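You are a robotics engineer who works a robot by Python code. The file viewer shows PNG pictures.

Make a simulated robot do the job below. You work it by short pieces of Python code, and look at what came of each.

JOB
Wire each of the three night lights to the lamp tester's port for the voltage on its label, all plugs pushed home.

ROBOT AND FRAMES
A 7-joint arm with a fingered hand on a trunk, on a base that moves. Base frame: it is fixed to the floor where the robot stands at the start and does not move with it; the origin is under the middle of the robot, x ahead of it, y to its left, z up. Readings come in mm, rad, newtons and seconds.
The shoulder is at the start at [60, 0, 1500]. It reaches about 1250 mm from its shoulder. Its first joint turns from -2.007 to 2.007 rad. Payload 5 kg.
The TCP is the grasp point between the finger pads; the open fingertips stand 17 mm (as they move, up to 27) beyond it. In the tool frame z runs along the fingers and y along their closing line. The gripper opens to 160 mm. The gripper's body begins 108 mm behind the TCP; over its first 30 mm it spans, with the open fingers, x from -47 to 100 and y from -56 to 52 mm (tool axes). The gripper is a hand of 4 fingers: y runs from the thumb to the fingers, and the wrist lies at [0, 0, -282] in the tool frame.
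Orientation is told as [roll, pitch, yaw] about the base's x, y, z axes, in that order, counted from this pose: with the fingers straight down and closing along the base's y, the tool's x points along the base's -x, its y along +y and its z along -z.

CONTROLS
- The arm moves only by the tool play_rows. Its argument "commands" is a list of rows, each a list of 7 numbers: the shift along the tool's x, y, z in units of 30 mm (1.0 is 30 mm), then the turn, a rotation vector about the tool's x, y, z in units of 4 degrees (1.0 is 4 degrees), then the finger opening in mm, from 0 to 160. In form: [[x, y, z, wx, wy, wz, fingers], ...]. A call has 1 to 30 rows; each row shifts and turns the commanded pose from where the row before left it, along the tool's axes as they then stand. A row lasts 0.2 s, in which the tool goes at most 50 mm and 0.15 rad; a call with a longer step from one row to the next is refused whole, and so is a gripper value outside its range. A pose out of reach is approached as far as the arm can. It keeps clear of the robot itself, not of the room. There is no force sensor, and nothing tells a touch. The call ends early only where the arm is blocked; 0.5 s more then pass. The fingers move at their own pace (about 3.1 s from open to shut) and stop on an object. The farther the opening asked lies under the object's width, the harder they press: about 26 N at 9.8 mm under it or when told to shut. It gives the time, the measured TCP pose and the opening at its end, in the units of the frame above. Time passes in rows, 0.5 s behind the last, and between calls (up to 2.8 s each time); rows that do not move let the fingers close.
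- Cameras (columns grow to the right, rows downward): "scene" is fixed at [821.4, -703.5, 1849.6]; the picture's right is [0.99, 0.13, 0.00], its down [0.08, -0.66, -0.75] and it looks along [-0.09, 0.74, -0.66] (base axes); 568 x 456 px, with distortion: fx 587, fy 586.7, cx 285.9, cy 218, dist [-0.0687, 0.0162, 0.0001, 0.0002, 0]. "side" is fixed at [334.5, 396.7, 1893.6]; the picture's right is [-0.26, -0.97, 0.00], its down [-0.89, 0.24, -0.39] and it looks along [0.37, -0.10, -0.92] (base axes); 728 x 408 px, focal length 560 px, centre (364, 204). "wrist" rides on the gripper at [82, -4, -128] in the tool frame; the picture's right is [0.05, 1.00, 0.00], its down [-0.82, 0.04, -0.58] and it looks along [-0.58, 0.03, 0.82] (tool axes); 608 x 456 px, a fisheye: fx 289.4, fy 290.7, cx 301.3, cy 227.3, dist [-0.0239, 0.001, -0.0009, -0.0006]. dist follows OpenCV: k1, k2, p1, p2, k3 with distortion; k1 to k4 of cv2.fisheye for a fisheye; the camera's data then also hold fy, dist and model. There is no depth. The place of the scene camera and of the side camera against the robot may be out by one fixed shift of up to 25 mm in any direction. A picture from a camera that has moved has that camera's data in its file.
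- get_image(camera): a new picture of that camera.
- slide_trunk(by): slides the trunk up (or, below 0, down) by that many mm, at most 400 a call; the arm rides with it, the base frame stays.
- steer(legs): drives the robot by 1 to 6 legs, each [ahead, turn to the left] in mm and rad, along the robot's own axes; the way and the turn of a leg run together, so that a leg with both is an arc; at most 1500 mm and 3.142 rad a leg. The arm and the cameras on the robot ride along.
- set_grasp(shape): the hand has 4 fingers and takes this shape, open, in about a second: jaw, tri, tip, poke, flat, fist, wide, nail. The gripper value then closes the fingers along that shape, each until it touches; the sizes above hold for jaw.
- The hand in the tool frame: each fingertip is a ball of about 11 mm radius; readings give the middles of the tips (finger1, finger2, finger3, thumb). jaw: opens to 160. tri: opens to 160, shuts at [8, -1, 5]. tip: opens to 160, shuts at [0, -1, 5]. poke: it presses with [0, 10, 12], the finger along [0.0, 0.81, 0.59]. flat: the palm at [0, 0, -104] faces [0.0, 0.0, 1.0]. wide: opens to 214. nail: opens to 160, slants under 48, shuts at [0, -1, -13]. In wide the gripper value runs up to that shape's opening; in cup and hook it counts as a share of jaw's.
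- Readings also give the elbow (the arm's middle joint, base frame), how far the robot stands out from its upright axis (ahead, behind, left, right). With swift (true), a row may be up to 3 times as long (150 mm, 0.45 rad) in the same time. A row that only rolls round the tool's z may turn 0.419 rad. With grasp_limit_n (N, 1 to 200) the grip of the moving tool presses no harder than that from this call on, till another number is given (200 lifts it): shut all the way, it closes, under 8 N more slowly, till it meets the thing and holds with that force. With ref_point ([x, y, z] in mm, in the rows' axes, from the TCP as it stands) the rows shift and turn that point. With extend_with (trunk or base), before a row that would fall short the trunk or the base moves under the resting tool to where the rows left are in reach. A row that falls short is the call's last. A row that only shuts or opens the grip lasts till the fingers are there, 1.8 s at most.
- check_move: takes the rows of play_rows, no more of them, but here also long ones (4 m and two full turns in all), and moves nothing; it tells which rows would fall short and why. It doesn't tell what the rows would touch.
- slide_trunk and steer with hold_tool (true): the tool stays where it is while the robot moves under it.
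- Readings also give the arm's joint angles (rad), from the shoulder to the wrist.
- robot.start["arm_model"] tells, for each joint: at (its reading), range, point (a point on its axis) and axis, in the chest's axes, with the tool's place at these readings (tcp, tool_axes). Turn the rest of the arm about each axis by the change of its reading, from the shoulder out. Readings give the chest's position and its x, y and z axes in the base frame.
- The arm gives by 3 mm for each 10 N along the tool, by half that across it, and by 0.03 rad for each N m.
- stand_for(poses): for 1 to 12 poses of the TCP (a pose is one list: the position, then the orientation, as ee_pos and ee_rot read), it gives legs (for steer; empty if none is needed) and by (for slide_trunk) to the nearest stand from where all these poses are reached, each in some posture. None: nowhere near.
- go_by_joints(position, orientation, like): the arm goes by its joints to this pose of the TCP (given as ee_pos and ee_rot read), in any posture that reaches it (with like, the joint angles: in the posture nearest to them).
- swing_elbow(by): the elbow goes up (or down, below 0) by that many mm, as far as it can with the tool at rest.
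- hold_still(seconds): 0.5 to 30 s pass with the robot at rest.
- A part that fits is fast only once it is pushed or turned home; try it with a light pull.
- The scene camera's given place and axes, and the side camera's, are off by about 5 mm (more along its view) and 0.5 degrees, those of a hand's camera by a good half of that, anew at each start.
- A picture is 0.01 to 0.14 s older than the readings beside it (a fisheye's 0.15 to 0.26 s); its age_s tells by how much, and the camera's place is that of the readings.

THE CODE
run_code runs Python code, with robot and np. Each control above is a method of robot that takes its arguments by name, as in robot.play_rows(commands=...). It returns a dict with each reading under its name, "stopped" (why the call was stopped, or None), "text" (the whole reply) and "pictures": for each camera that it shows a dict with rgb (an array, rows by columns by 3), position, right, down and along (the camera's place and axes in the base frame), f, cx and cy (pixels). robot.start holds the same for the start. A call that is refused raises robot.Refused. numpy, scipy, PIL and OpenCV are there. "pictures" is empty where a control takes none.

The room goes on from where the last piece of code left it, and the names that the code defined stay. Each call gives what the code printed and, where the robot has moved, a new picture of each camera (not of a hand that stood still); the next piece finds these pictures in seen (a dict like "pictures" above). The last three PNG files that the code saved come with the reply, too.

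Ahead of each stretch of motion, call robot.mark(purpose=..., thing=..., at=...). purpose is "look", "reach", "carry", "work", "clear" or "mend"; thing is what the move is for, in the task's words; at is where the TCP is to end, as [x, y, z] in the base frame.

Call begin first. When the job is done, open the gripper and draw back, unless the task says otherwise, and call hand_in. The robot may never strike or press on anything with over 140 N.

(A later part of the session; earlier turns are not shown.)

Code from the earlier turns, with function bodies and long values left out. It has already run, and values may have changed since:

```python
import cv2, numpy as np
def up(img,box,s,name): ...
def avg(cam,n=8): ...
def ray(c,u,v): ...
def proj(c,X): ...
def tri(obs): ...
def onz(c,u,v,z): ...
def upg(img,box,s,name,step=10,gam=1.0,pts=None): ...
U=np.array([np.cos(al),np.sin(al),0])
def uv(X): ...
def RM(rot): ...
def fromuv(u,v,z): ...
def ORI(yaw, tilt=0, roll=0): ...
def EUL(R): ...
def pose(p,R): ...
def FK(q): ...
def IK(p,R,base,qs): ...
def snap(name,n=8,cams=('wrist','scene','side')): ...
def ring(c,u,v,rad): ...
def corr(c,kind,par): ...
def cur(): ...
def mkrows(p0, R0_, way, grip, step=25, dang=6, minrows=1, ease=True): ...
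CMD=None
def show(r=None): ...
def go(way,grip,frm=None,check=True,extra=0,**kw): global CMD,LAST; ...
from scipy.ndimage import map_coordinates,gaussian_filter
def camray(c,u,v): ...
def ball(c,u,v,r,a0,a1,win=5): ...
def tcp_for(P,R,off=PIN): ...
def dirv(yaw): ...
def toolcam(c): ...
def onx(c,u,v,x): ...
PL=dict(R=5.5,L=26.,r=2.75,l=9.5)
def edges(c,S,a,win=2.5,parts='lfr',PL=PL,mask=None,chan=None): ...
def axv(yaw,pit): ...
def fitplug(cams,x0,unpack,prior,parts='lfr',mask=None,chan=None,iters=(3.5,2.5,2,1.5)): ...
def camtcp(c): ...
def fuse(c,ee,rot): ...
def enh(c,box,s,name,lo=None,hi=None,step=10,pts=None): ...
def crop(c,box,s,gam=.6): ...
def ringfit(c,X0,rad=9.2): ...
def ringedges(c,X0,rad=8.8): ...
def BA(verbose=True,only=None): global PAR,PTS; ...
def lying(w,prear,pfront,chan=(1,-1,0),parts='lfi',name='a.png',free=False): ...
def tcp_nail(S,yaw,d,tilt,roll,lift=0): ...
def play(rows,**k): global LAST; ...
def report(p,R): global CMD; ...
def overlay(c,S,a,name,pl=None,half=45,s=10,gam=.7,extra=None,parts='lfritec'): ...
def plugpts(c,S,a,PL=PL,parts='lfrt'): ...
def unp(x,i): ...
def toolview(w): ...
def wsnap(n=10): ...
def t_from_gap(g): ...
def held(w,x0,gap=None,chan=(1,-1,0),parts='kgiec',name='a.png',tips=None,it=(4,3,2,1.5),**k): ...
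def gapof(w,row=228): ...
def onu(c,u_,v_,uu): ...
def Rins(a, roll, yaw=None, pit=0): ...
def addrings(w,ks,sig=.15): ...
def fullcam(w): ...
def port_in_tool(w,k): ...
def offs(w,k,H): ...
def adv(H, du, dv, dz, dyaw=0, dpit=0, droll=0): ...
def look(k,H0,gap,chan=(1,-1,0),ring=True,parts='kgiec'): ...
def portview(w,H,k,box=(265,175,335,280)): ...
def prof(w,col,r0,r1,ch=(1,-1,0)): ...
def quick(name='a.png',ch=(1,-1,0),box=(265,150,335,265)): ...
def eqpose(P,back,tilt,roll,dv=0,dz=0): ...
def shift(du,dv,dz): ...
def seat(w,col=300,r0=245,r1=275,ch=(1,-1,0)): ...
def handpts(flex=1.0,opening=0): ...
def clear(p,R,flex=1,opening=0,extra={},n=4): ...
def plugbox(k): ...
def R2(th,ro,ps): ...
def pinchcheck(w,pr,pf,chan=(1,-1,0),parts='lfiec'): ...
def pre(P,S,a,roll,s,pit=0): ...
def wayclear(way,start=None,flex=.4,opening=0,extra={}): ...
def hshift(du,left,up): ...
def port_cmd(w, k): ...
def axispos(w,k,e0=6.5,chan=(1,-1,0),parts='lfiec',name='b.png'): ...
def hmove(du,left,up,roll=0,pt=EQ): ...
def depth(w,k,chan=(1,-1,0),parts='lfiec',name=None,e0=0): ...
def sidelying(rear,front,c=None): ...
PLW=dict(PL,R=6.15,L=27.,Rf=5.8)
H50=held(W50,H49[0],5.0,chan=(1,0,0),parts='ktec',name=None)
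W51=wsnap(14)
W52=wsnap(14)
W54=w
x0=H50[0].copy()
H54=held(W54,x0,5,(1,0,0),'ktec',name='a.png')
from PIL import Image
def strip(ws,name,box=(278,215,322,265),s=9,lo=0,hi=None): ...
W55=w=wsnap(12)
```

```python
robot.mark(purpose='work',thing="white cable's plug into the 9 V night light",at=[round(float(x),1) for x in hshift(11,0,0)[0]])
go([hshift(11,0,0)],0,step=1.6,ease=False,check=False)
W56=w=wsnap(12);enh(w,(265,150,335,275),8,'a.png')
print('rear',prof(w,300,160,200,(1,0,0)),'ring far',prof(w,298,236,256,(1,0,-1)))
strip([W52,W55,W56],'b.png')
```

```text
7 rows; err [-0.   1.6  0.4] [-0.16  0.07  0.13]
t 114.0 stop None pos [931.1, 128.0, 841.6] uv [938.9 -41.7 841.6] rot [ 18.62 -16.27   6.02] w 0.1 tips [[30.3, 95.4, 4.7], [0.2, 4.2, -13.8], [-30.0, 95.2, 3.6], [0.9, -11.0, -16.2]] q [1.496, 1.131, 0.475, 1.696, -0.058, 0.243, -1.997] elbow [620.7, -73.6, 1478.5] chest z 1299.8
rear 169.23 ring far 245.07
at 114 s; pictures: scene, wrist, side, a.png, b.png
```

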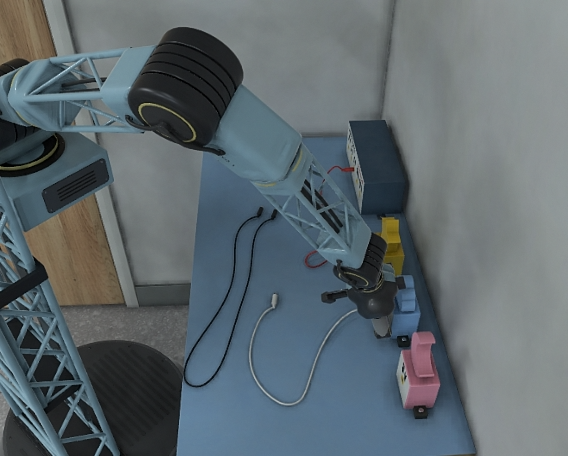

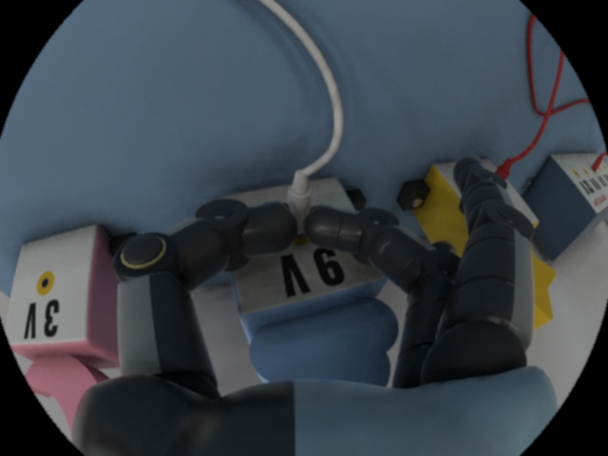

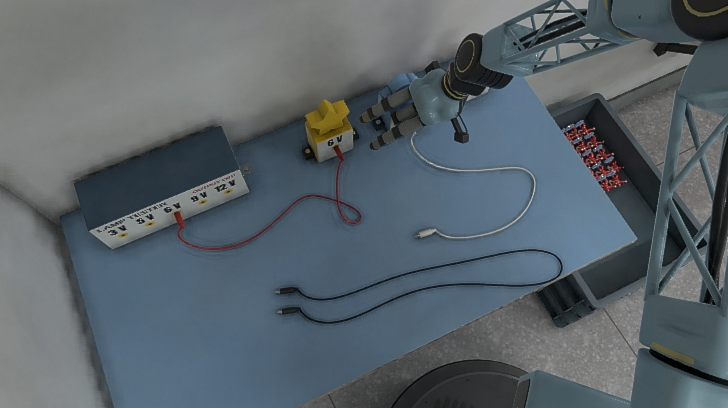

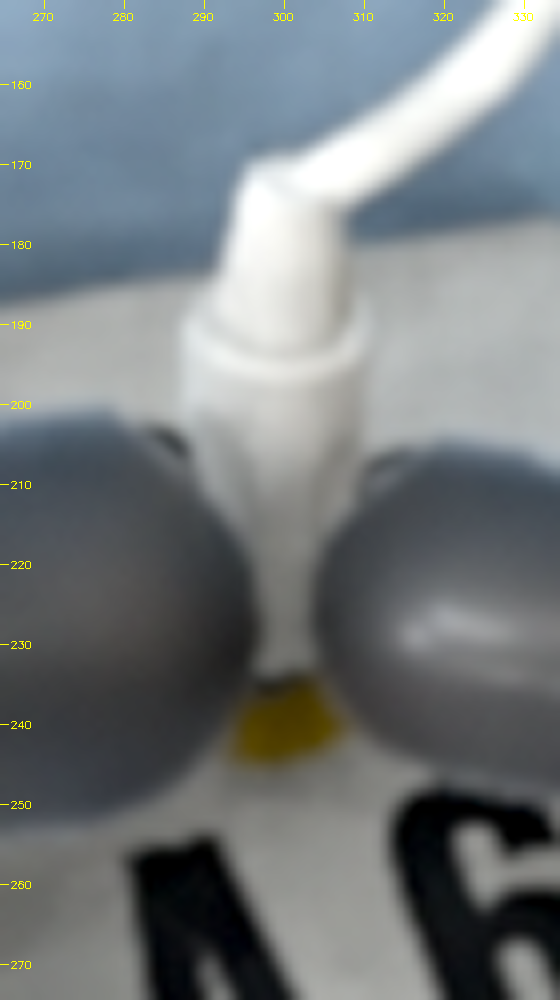

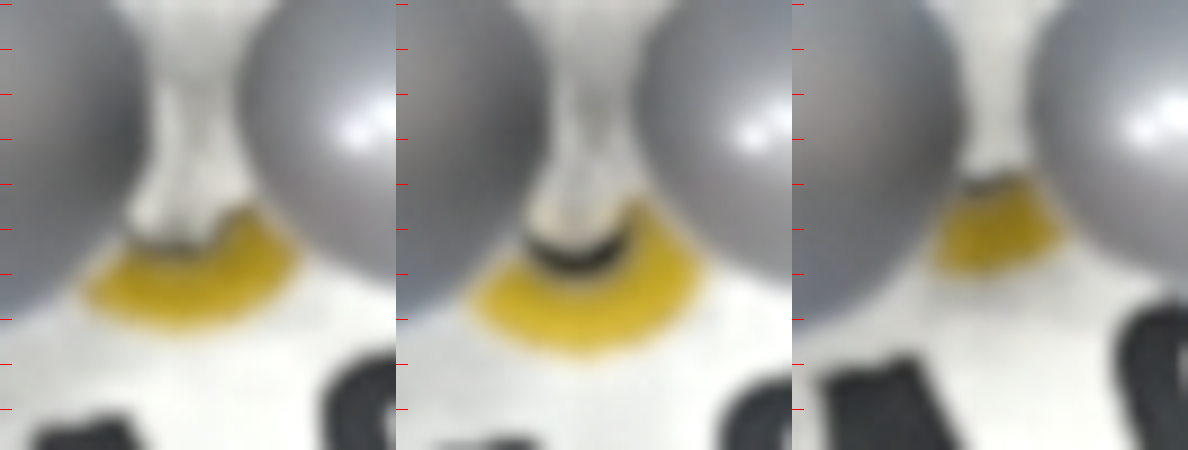

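```python
robot.mark(purpose='work',thing="white cable's plug at the 9 V night light: shift the grip back",at=[round(float(x),1) for x in hshift(-11,0,0)[0]])
play([[0,0,0,0,0,0,7]]*2)
W57=w=wsnap(12);enh(w,(265,150,335,275),8,'a.png')
print('rear',prof(w,300,160,200,(1,0,0)),'ring far',prof(w,298,236,256,(1,0,-1)))
strip([W55,W56,W57],'b.png')
```

```text
rear 163.39 ring far 242.07
at 115 s; pictures: scene, wrist, side, a.png, b.png
```

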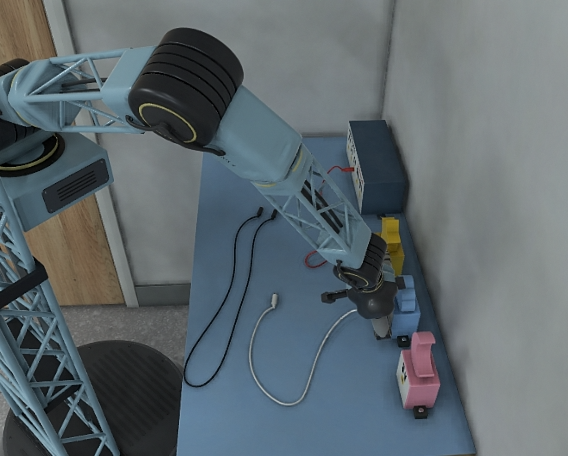

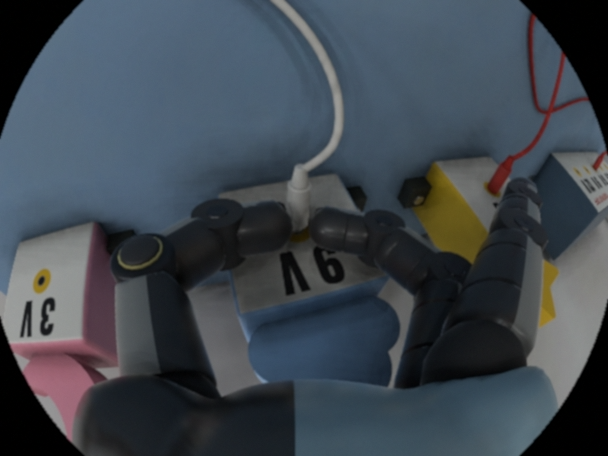

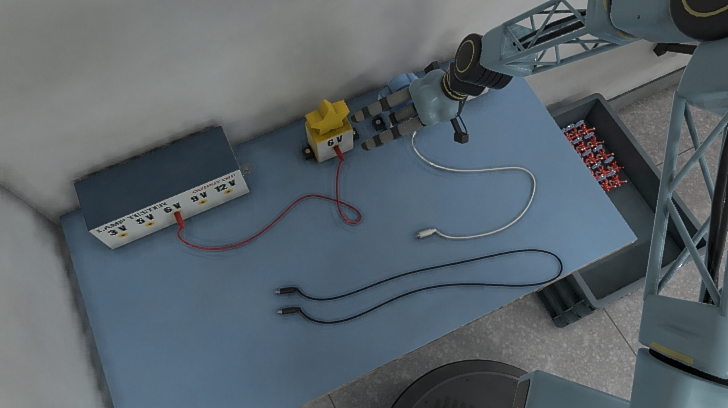

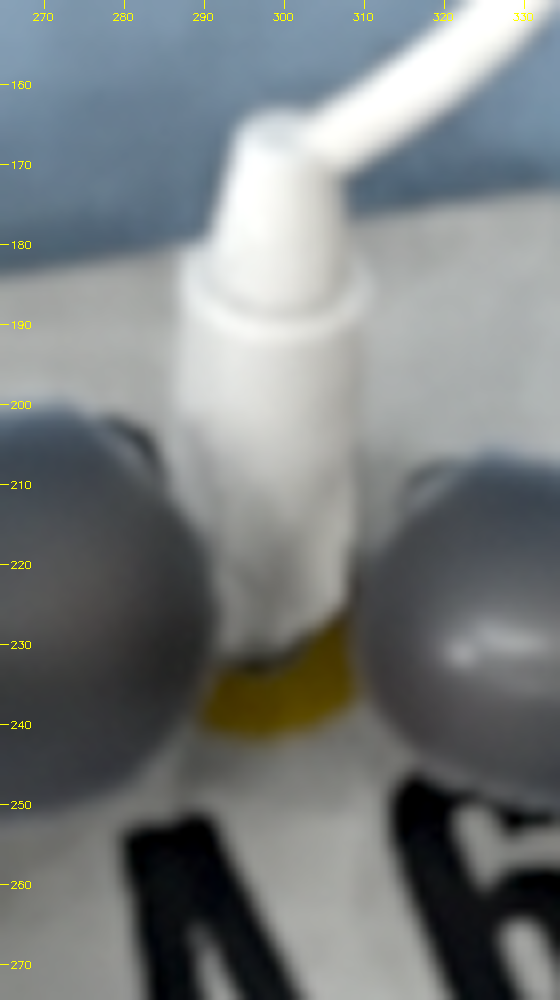

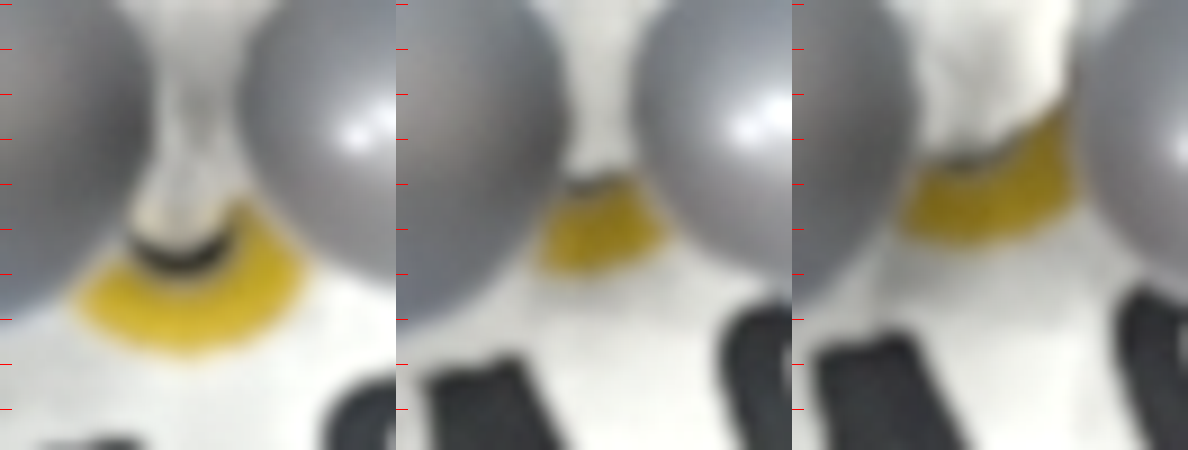

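```python
go([hshift(-11,0,0)],7,step=4,check=False)
W58=w=wsnap(12);enh(w,(265,150,335,275),8,'a.png')
print('rear',prof(w,300,165,200,(1,0,0)),'ring far',prof(w,298,246,262,(1,0,-1)))
addrings(w,['L9']);BA()
PLR_=PL;PL=PLW
x=axispos(w,'L9',7,chan=(1,0,0),parts='ktec',name='b.png')
```

```text
3 rows; err [-1.6  0.3 -0.5] [-0.06  0.08  0.16]
t 116.4 stop None pos [918.7, 124.7, 840.7] uv [926.1 -42.7 840.7] rot [ 18.74 -16.27   6.02] w 7.5 tips [[29.2, 123.4, -14.0], [0.8, 13.7, -11.5], [-30.8, 124.5, -15.1], [-0.1, -15.7, -13.3]] q [1.511, 1.127, 0.478, 1.728, -0.063, 0.223, -2.0] elbow [614.9, -79.3, 1482.1] chest z 1299.8
rear 181.55 ring far 253.12
L9 [296.65 240.83] [-0.93 -0.49  8.72]
par [-0.09  0.24 -3.13  0.02 -0.09  0.11] sd [0.28 0.3  0.37 0.07 0.06 0.04] cost 79.3 121
L3 [973.7 -39.8 841.9] [ 950.6 -214.4  841.9] [0.7 0.6 0.5]
L6 [912.7 295.1 842. ] [950.9 126.  842. ] [0.5 0.4 0.5]
L9 [943.3 127.2 842. ] [950.8 -44.7 842. ] [0.5 0.4 0.5]
T12 [868.6 530.6 842.5] [949.9 365.5 842.5] [0.4 0.3 0.4]
T3 [829.  746.8 842.4] [949.9 585.3 842.4] [0.4 0.6 0.4]
T5 [838.9 692.7 842.5] [949.9 530.4 842.5] [0.4 0.5 0.4]
T6 [848.8 638.7 842.5] [949.9 475.4 842.5] [0.4 0.4 0.4]
T9 [858.7 584.6 842.5] [949.9 420.5 842.5] [0.4 0.3 0.4]
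Tcorner_bot_fr [875.9 493.2 802.5] [950.4 327.4 802.5] [1.4 1.2 1.9]
Tcorner_top_bl [929.1 803.1 910.7] [1058.5  622.7  910.7] [1.9 2.1 3. ]
Tcorner_top_br [980.5 510.9 910.2] [1056.4  326.   910.2] [2.1 2.1 2.8]
Tcorner_top_fl [822.6 784.7 908.1] [950.5 623.8 908.1] [1.7 2.  2.9]
Tcorner_top_fr [875.6 492.9 910.1] [950.  327.2 910.1] [1.4 1.5 1.9]
blk1 [646.9 462.1 805.7] [719.5 338.1 805.7] [0.9 1.4 3. ]
blk2 [606.3 465.6 805.8] [680.3 348.8 805.8] [0.8 1.3 2.9]
r2top [750.8 668.7 810.8] [858.9 522.7 810.8] [0.3 0.6 0.6]
wh1 [728.8 164.8 809.6] [746.6  30.9 809.6] [1.8 1.9 3.4]
wh2 [689.1 162.5 809. ] [707.1  35.8 809. ] [1.8 1.9 3.5]
[]
e,yaw,pitch,offs [11.47  2.   -4.61 -0.05  0.09] sd [0.62 0.45 0.48 0.3  0.32] rms 1.26 | pads: back of shoulder 16.3 left 1.9 up 8.9 | from face 27.1 left 0.9 up 11.2
at 116 s; pictures: scene, wrist, side, a.png, b.png
```

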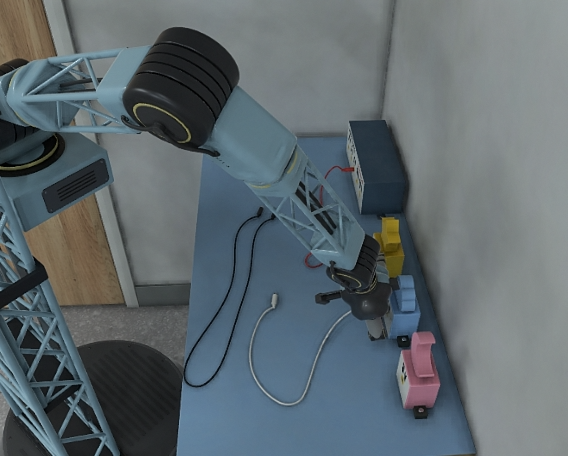

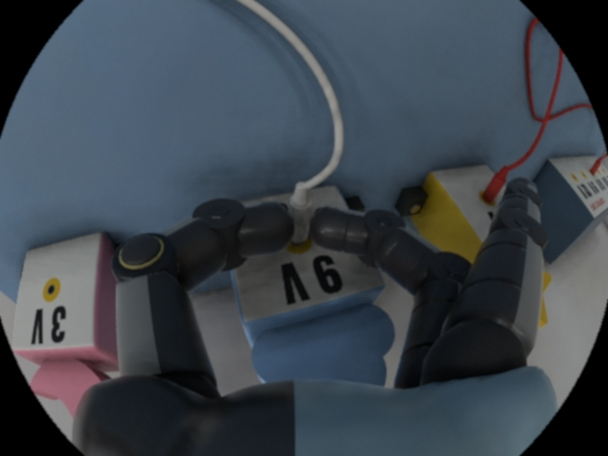

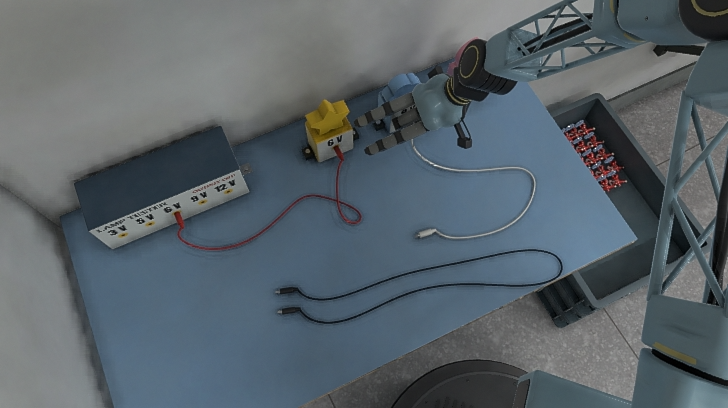

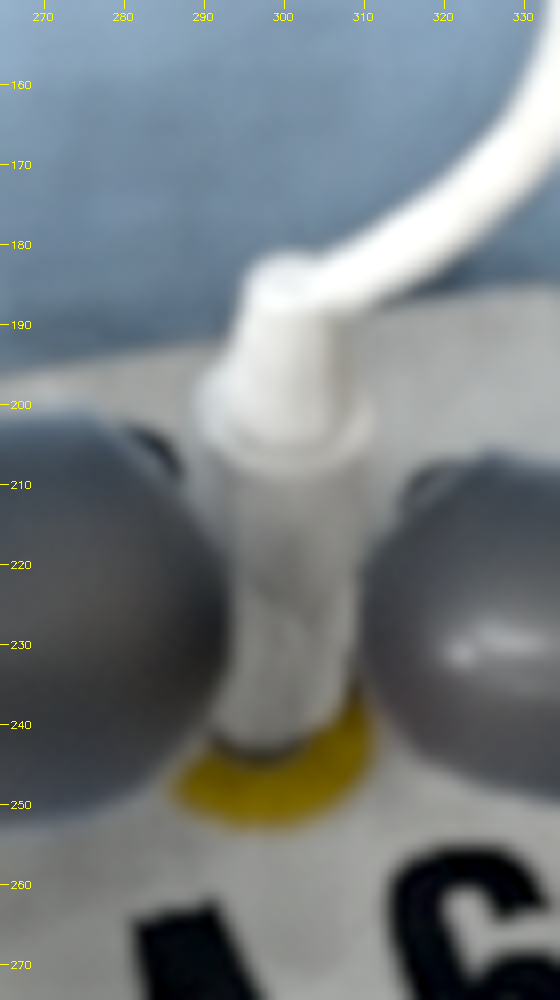

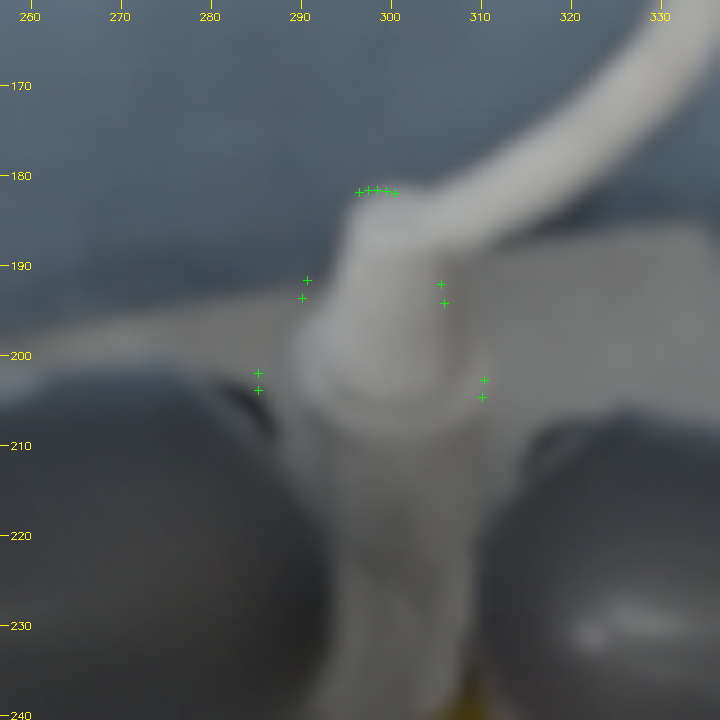

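```python
P=port_cmd(W58,'L9')
tgt=eqpose(P,27.5,26,16)
print(uv(tgt[0]),uv(CMD[0]),clear(*tgt,opening=19) if True else '')
robot.mark(purpose='reach',thing="white cable's plug at the 9 V night light",at=[round(float(x),1) for x in tgt[0]])
mid=(CMD[0]*.85+tgt[0]*.15,CMD[1])
play([[0,0,0,0,0,0,19]])
go([tgt],19,step=4,dang=3,check=False)
W59=w=wsnap(12);enh(w,(255,150,345,285),7,'a.png')
addrings(w,['L9'])
import io,contextlib
def BAq():
    with contextlib.redirect_stdout(io.StringIO()): BA()
BAq()
x=axispos(w,'L9',6.5,chan=(1,0,0),parts='liec',name='b.png')
```

```text
[929.2 -41.4 830.8] [927.7 -43.3 841.2] [(15.2, 'th', 'L9'), (16.1, 'f2', 'L9'), (20.4, 'f3', 'L9'), (20.6, 'f3', 'L9top')]
4 rows; err [-0.4  2.4  0.3] [-0.31  0.16 -0.22]
t 118.4 stop None pos [921.1, 129.0, 831.1] uv [929.3 -38.9 831.1] rot [ 17.36 -24.75   2.64] w 18.2 tips [[29.2, 123.4, -14.0], [0.0, 19.1, -12.1], [-30.8, 124.5, -15.1], [0.1, -21.2, -14.2]] q [1.548, 1.148, 0.506, 1.824, -0.077, -0.035, -2.012] elbow [612.8, -95.5, 1471.3] chest z 1299.8
L9 [299.34 248.46] [ 1.96 -0.44  8.91]
e,yaw,pitch,offs [-1.45 -0.39 13.94  0.02  0.05] sd [1.94 0.41 4.07 0.13 0.3 ] rms 1.02 | pads: back of shoulder 26.5 left -0.3 up 6.5 | from face 25.9 left -0.1 up 0.7
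at 118 s; pictures: scene, wrist, side, a.png, b.png
```

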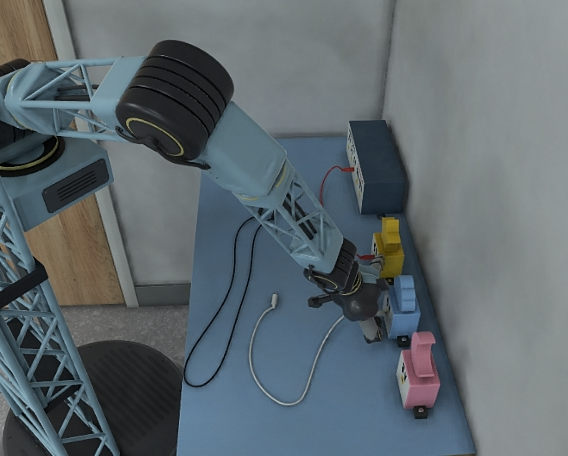

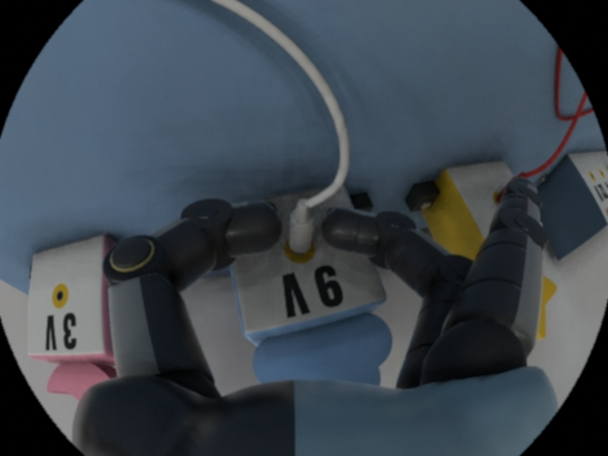

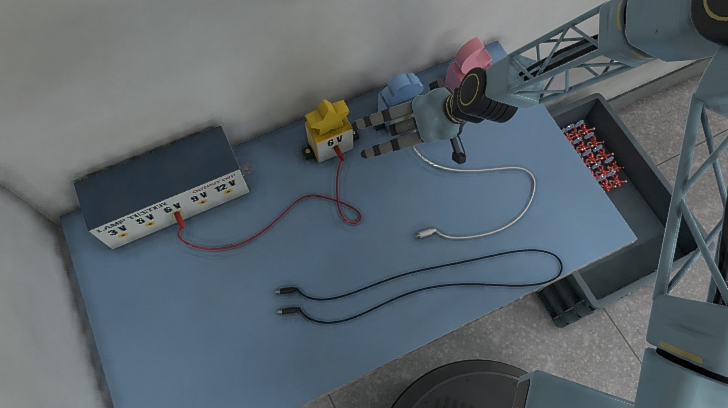

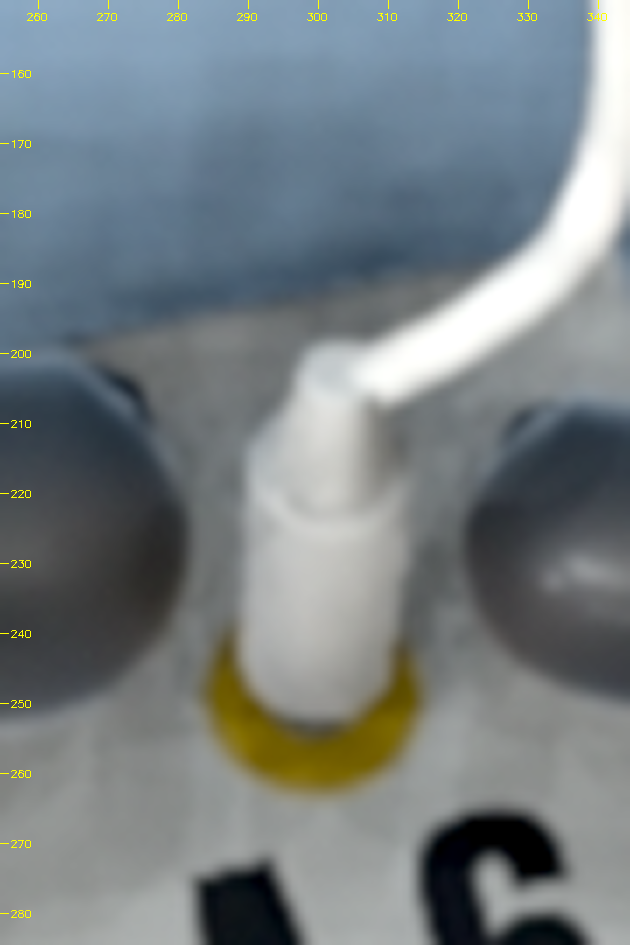

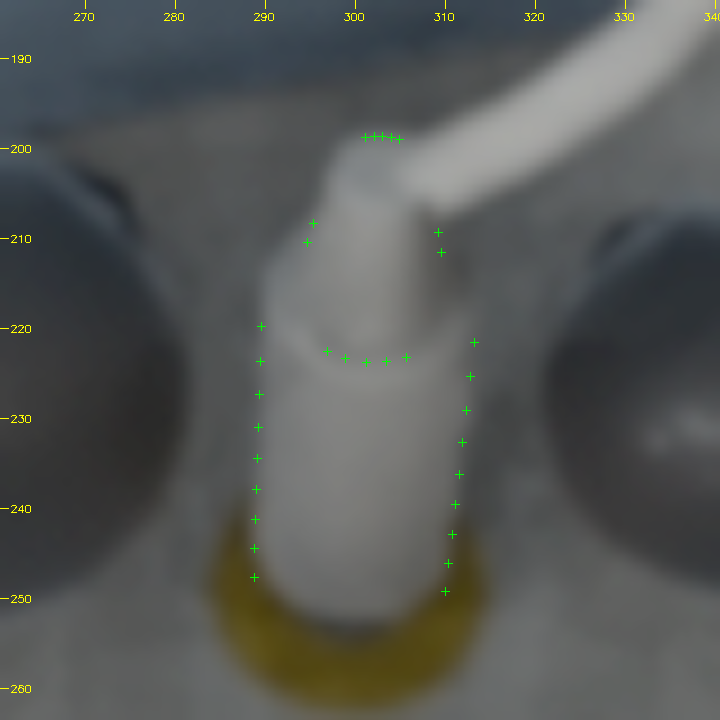

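```python
x=axispos(w,'L9',6.5,chan=(0,0,1),parts='lfiec',name='b.png')
x=axispos(w,'L9',6.5,chan=(0,0,1),parts='lfe',name=None)
def seatw(w,col=300,r0=240,r1=275,ch=(0,0,1),sg=-1):
    f=w['flt'][r0:r1,col-1:col+2].mean(1);Y=(f[:,0]+f[:,1])/2-f[:,2]
    g=-np.gradient(gaussian_filter(Y,.6));i=g[1:-1].argmax()+1;e=r0+i+.5*(g[i-1]-g[i+1])/(g[i-1]-2*g[i]+g[i+1])
    g=sg*np.gradient(gaussian_filter(f@np.array(ch,float),.6));j=g[1:i].argmax()+1;b=r0+j+.5*(g[j-1]-g[j+1])/(g[j-1]-2*g[j]+g[j+1])
    return round(b,2),round(e,2),round(e-b,2)
print(seatw(w))
```

```text
e,yaw,pitch,offs [ 4.43 -0.32  3.87 -0.03 -0.66] sd [1.04 0.24 0.51 0.1  0.47] rms 1.06 | pads: back of shoulder 21.3 left -0.3 up 3.1 | from face 25.9 left -0.1 up 0.7
e,yaw,pitch,offs [ 3.18 -0.73  4.66 -0.05 -1.22] sd [1.37 0.37 0.72 0.12 0.64] rms 1.17 | pads: back of shoulder 22.5 left -0.4 up 4.0 | from face 25.9 left -0.1 up 0.7
(np.float64(252.53), np.float64(262.83), np.float64(10.3))
at 118 s; pictures: b.png
```

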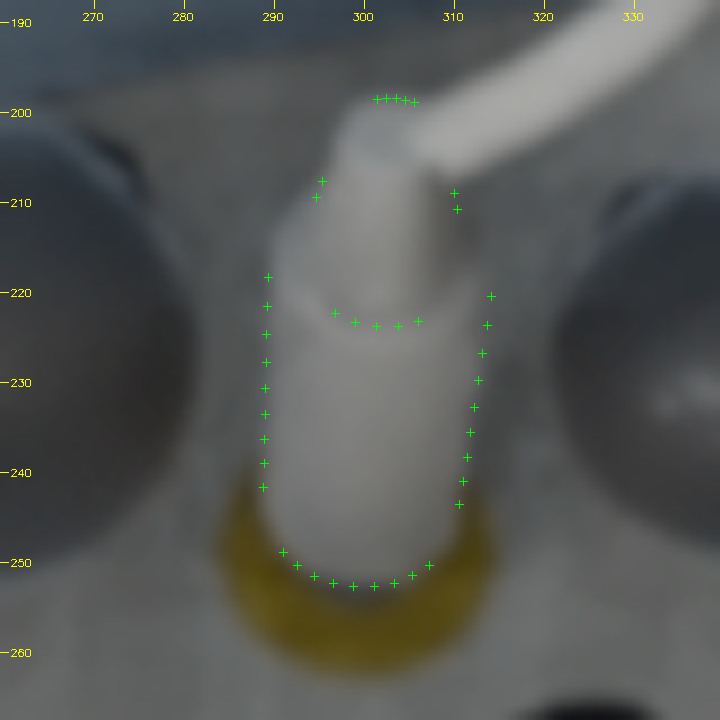

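```python
robot.mark(purpose='work',thing="white cable's plug home in the 9 V night light",at=[round(float(x),1) for x in hshift(11,0,-0.7)[0]])
go([hshift(0,0,-1.8)],13,step=2,check=False,grasp_limit_n=200)
play([[0,0,0,0,0,0,0]]*2);show()
W60=w=wsnap(12);enh(w,(255,150,345,285),7,'a.png');print(seatw(w))
```

```text
1 rows; err [-0.6  1.9 -0.3] [-0.21  0.28 -0.11]
t 119.0 stop None pos [920.8, 128.9, 828.8] uv [929.  -39.  828.8] rot [ 17.48 -24.64   2.69] w 15.0 tips [[30.2, 123.3, -12.9], [0.1, 15.9, -12.3], [-29.0, 123.6, -13.9], [-0.4, -19.0, -13.7]] q [1.548, 1.152, 0.504, 1.824, -0.079, -0.038, -2.012] elbow [617.5, -98.1, 1471.5] chest z 1299.8
t 120.4 stop None pos [921.1, 128.9, 828.8] uv [929.3 -39.  828.8] rot [ 17.48 -24.64   2.69] w 7.0 tips [[30.5, 106.1, -1.2], [-0.4, 12.1, -12.7], [-29.6, 106.8, -0.6], [0.1, -15.7, -15.3]] q [1.546, 1.152, 0.504, 1.822, -0.079, -0.037, -2.012] elbow [617.5, -98.1, 1471.5] chest z 1299.8
(np.float64(258.97), np.float64(267.96), np.float64(8.99))
at 120 s; pictures: scene, wrist, side, a.png
```

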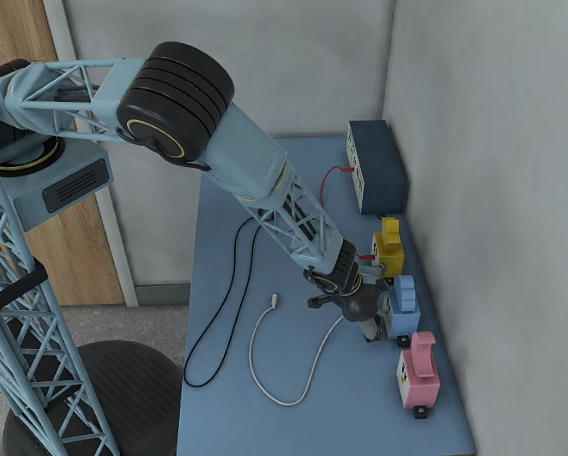

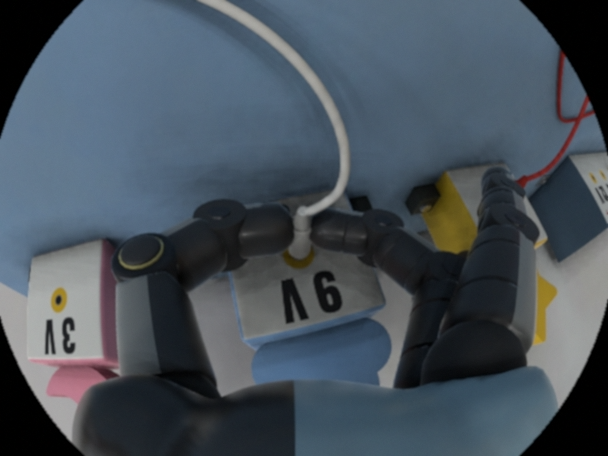

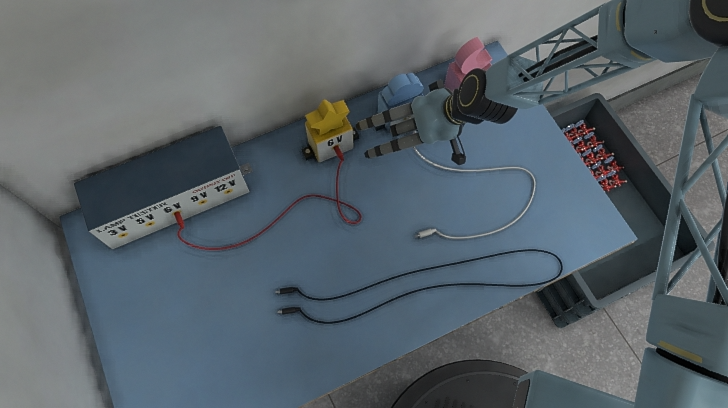

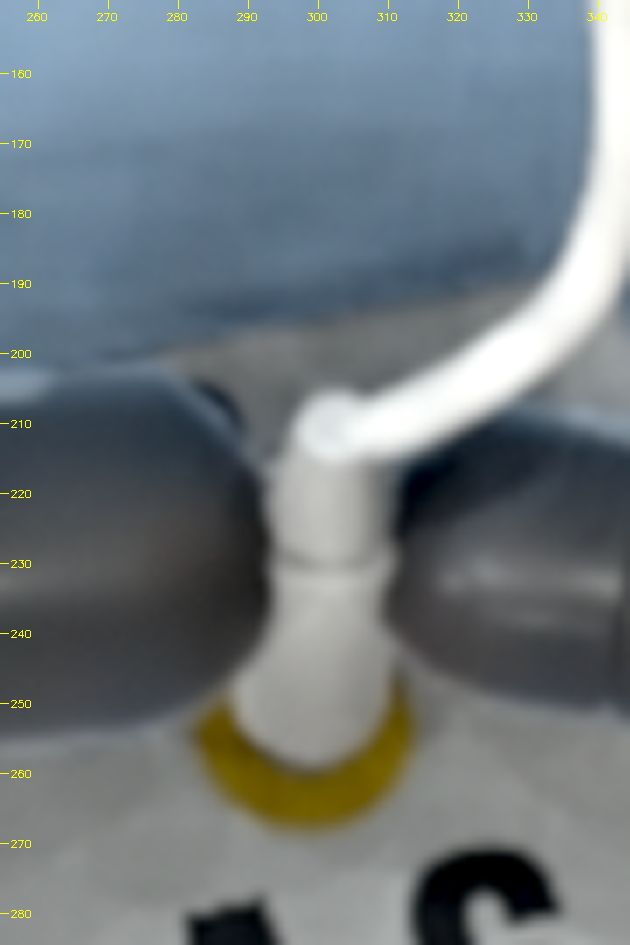

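```python
go([hshift(2,0,1.6),hshift(11.5,0,1.6)],0,step=2,ease=False,check=False)
W61=w=wsnap(12);enh(w,(255,150,345,285),7,'a.png');print(seatw(w))
```

```text
7 rows; err [-5.5  0.1 -1.5] [-0.16  0.34 -0.15]
t 122.2 stop None pos [927.3, 128.8, 829.1] uv [935.3 -40.2 829.1] rot [ 17.53 -24.58   2.64] w 7.3 tips [[30.3, 94.5, 4.2], [-0.4, 12.1, -12.7], [-30.4, 95.3, 5.6], [0.1, -15.0, -15.3]] q [1.541, 1.154, 0.504, 1.806, -0.079, -0.024, -2.007] elbow [618.4, -92.8, 1464.2] chest z 1300.3
(np.float64(257.37), np.float64(263.53), np.float64(6.16))
at 122 s; pictures: scene, wrist, side, a.png
```

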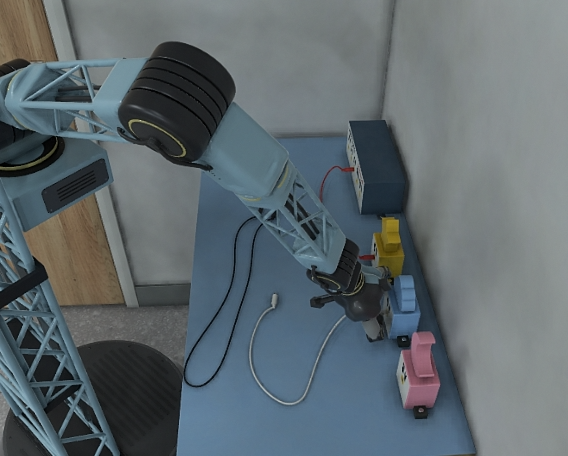

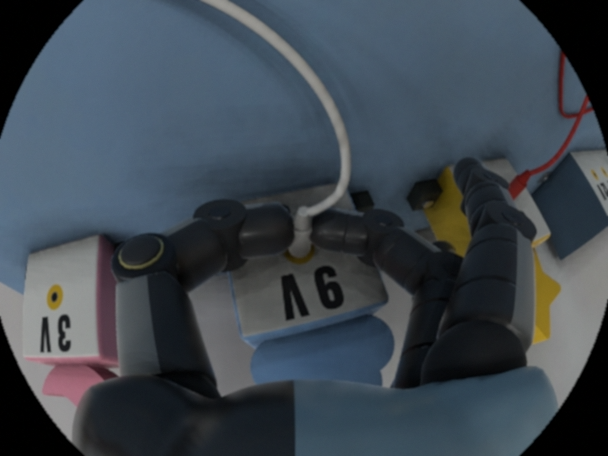

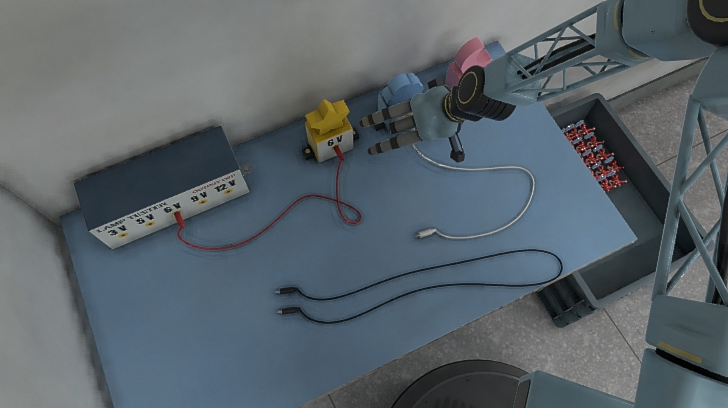

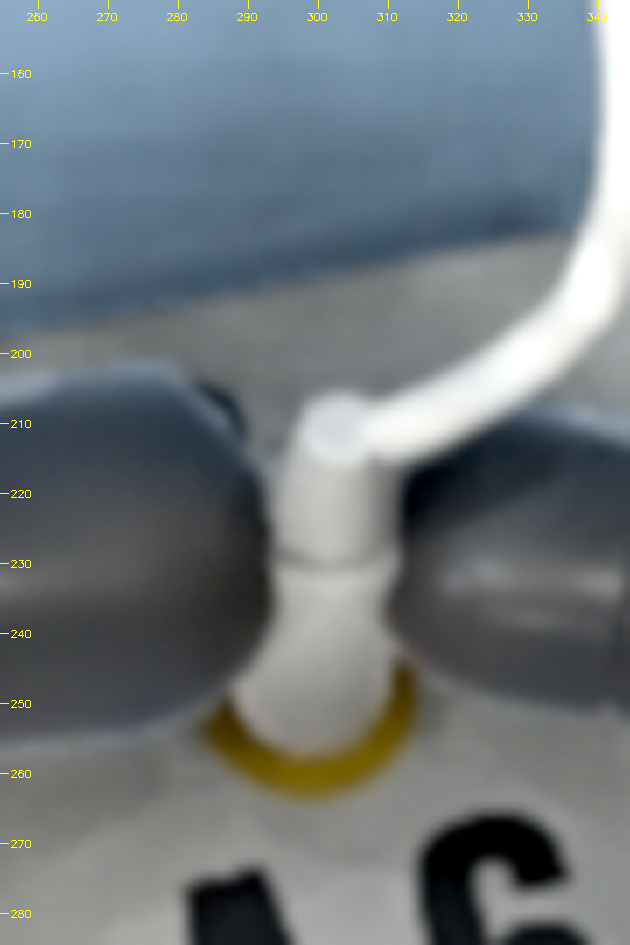

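```python
def band(w,col=299,r0=240,r1=280,half=2):
    f=w['flt'][r0:r1,col-half:col+half+1].mean(1);Y=(f[:,0]+f[:,1])/2-f[:,2]
    g=np.gradient(gaussian_filter(Y,.6));sub=lambda g,i:i+.5*(g[i-1]-g[i+1])/(g[i-1]-2*g[i]+g[i+1])
    i=(-g[1:-1]).argmax()+1;j=g[1:i].argmax()+1
    return round(r0+sub(g,j),2),round(r0+sub(-g,i),2),round(sub(-g,i)-sub(g,j),2)
print(band(W60),band(W61))
go([hshift(2.5,0,0)],0,step=1.3,ease=False,check=False)
W62=w=wsnap(16);enh(w,(255,150,345,285),7,'a.png');print(seatw(w),band(w))
strip([W60,W61,W62],'b.png',box=(278,235,322,275))
```

```text
(np.float64(260.13), np.float64(267.97), np.float64(7.84)) (np.float64(257.53), np.float64(263.52), np.float64(5.99))
2 rows; err [-8.7  0.5 -0.6] [-0.11  0.39 -0.18]
t 122.8 stop None pos [926.5, 129.6, 830.0] uv [934.7 -39.3 830. ] rot [ 17.59 -24.52   2.58] w 7.5 tips [[30.3, 94.5, 4.2], [-0.4, 12.1, -12.7], [-30.4, 95.3, 5.6], [0.1, -15.0, -15.3]] q [1.539, 1.155, 0.504, 1.803, -0.08, -0.021, -2.005] elbow [616.0, -94.0, 1466.6] chest z 1300.3
(np.float64(257.38), np.float64(262.83), np.float64(5.45)) (np.float64(257.69), np.float64(262.84), np.float64(5.14))
at 123 s; pictures: scene, wrist, side, a.png, b.png
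```

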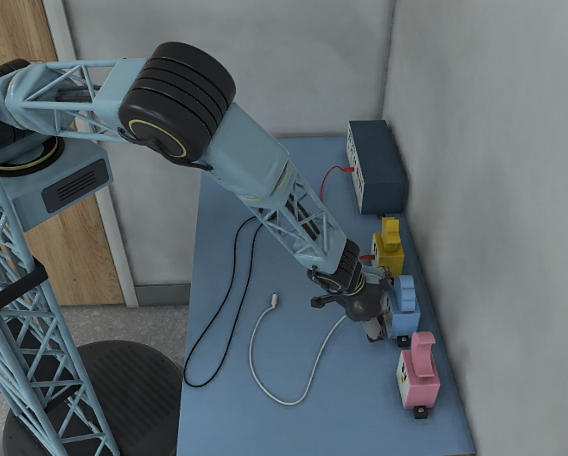

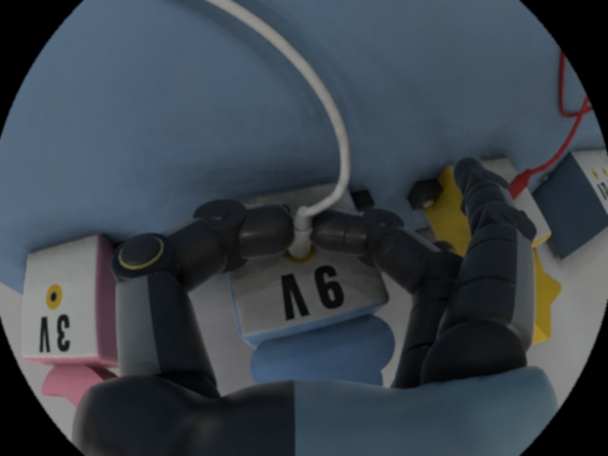

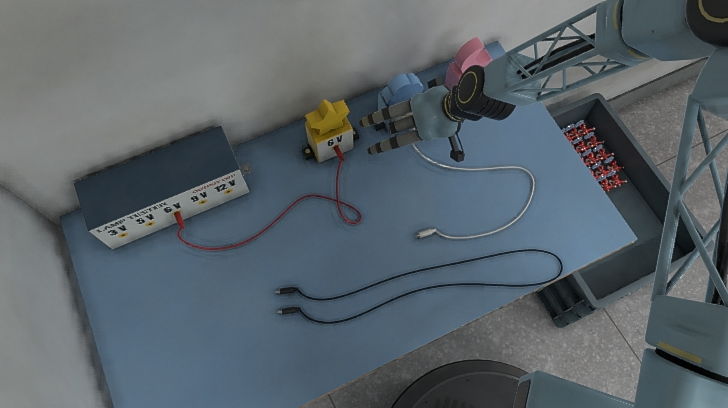

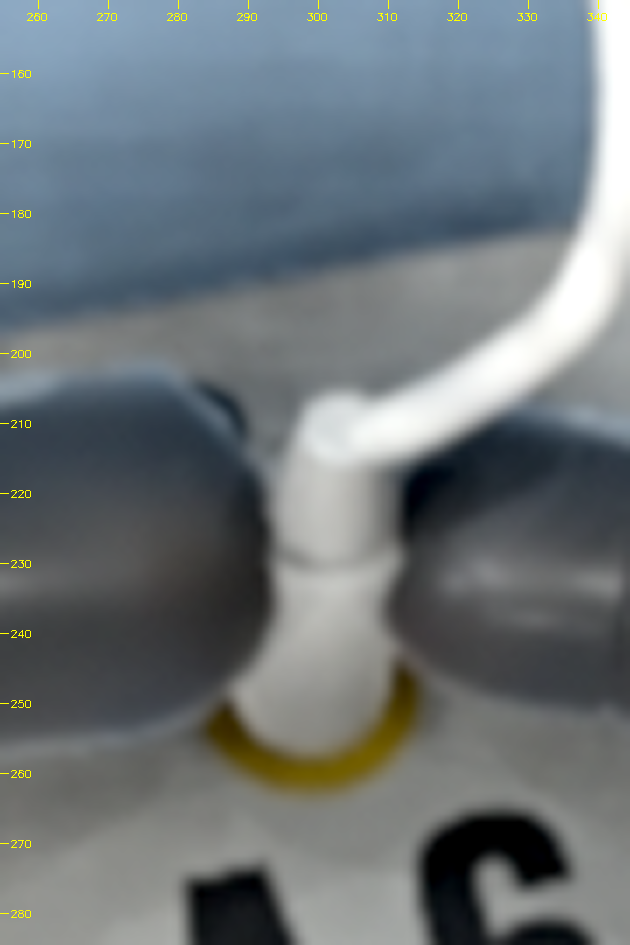

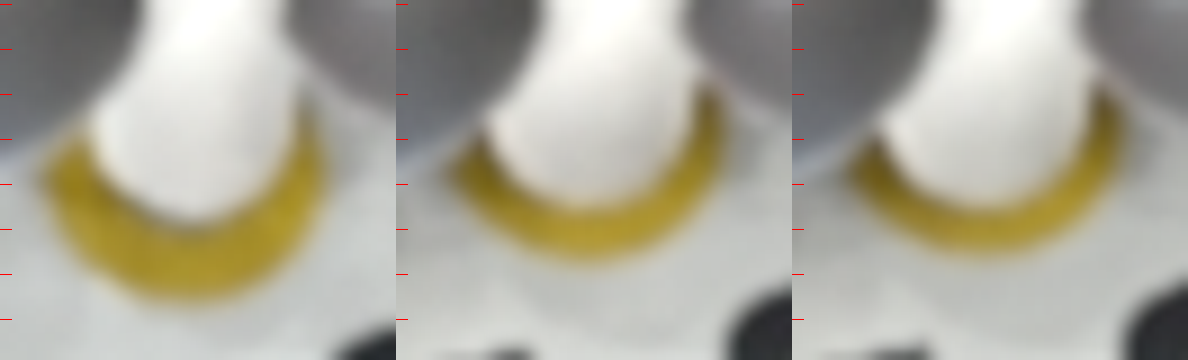

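```python
for n in list(range(22,31))+list(range(38,46))+[60,61,62]:
    w_=globals().get('W%d'%n)
    if w_ is None: continue
    try:
        R_=w_['R'];u=R_.T@U
        print(n,[float(x) for x in seat(w_)],[float(x) for x in seat(w_,col=299)],'u in tool',u.round(2),'tips',w_['tips'][3])
    except Exception as e: print(n,e)
```

```text
22 [255.98, 264.55, 8.57] [256.08, 264.71, 8.63] u in tool [-0.88 -0.    0.47] tips [0.1, -23.4, -13.5]
23 [255.13, 262.56, 7.43] [255.1, 262.5, 7.4] u in tool [-0.88 -0.    0.47] tips [1.2, -16.2, -14.5]
24 [254.96, 260.11, 5.14] [254.92, 260.08, 5.16] u in tool [-0.88 -0.    0.47] tips [1.2, -16.2, -14.5]
25 [254.78, 259.83, 5.05] [254.69, 259.79, 5.1] u in tool [-0.88 -0.    0.47] tips [1.2, -16.2, -14.5]
26 [254.01, 259.07, 5.07] [253.99, 259.04, 5.06] u in tool [-0.88 -0.    0.47] tips [1.2, -16.2, -14.5]
27 [245.2, 254.46, 9.27] [245.32, 254.49, 9.17] u in tool [-0.88 -0.    0.47] tips [0.2, -24.4, -13.8]
28 [246.35, 249.1, 2.76] [246.57, 249.16, 2.58] u in tool [ 0. -1. -0.] tips [-0.3, -63.0, 4.7]
29 [247.36, 270.18, 22.83] [247.32, 269.95, 22.63] u in tool [-0. -1. -0.] tips [-0.3, -63.0, 4.7]
30 [255.85, 271.39, 15.54] [255.85, 272.14, 16.29] u in tool [ 0.18 -0.96 -0.21] tips [-0.5, -22.8, -15.2]
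38 [251.97, 259.91, 7.95] [251.67, 259.84, 8.17] u in tool [-0.89 -0.    0.45] tips [-0.4, -22.2, -13.5]
39 [256.15, 264.89, 8.74] [256.41, 264.97, 8.56] u in tool [-0.89  0.    0.45] tips [-0.2, -20.6, -13.5]
40 [259.8, 268.36, 8.56] [260.09, 268.53, 8.44] u in tool [-0.89 -0.    0.45] tips [0.1, -15.2, -14.3]
41 [259.93, 267.06, 7.13] [260.07, 267.25, 7.17] u in tool [-0.89 -0.    0.45] tips [0.7, -14.6, -15.9]
42 [257.24, 262.62, 5.38] [257.46, 262.67, 5.22] u in tool [-0.89  0.    0.45] tips [0.7, -14.6, -15.9]
43 [257.48, 262.98, 5.5] [257.49, 263.05, 5.56] u in tool [-0.89  0.    0.45] tips [0.1, -15.2, -14.6]
44 [255.39, 261.03, 5.64] [255.17, 260.9, 5.73] u in tool [-0.89  0.    0.46] tips [-0.3, -21.8, -15.1]
45 [252.9, 262.03, 9.13] [253.37, 262.09, 8.73] u in tool [-0.89  0.    0.46] tips [-0.1, -25.1, -14.1]
60 [260.1, 267.96, 7.86] [260.25, 268.0, 7.75] u in tool [-0.9   0.    0.44] tips [0.1, -15.7, -15.3]
61 [257.6, 263.53, 5.93] [257.63, 263.59, 5.95] u in tool [-0.9   0.01  0.43] tips [0.1, -15.0, -15.3]
62 [257.7, 262.83, 5.12] [257.8, 262.87, 5.07] u in tool [-0.9   0.01  0.43] tips [0.1, -15.0, -15.3]
at 123 s; pictures: none, as the robot has not moved
```

```python
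robot.mark(purpose='work',thing="white cable's plug in the 9 V night light: light pull check",at=[round(float(x),1) for x in hshift(-10.5,0,0)[0]])
go([hshift(-10.5,0,-0.5)],0,step=3.5,ease=False,check=False)
W63=w=wsnap(16);print(seatw(w),seat(w))
strip([W61,W62,W63],'b.png',box=(278,235,322,275))
s=avg('side',8);enh(s,(385,205,475,255),10,'a.png')
```

```text
4 rows; err [ 0.9  0.6 -0.3] [-0.15  0.11 -0.03]
t 123.7 stop None pos [925.8, 128.0, 829.9] uv [933.7 -40.8 829.9] rot [ 17.53 -24.81   2.75] w 6.7 tips [[30.3, 94.5, 4.2], [-0.4, 12.1, -12.7], [-30.4, 95.3, 5.6], [0.1, -15.0, -15.3]] q [1.543, 1.154, 0.504, 1.81, -0.084, -0.028, -2.005] elbow [613.3, -93.6, 1469.2] chest z 1300.9
(np.float64(257.45), np.float64(262.66), np.float64(5.21)) (np.float64(257.67), np.float64(262.66), np.float64(4.99))
at 124 s; pictures: scene, wrist, side, b.png, a.png
```

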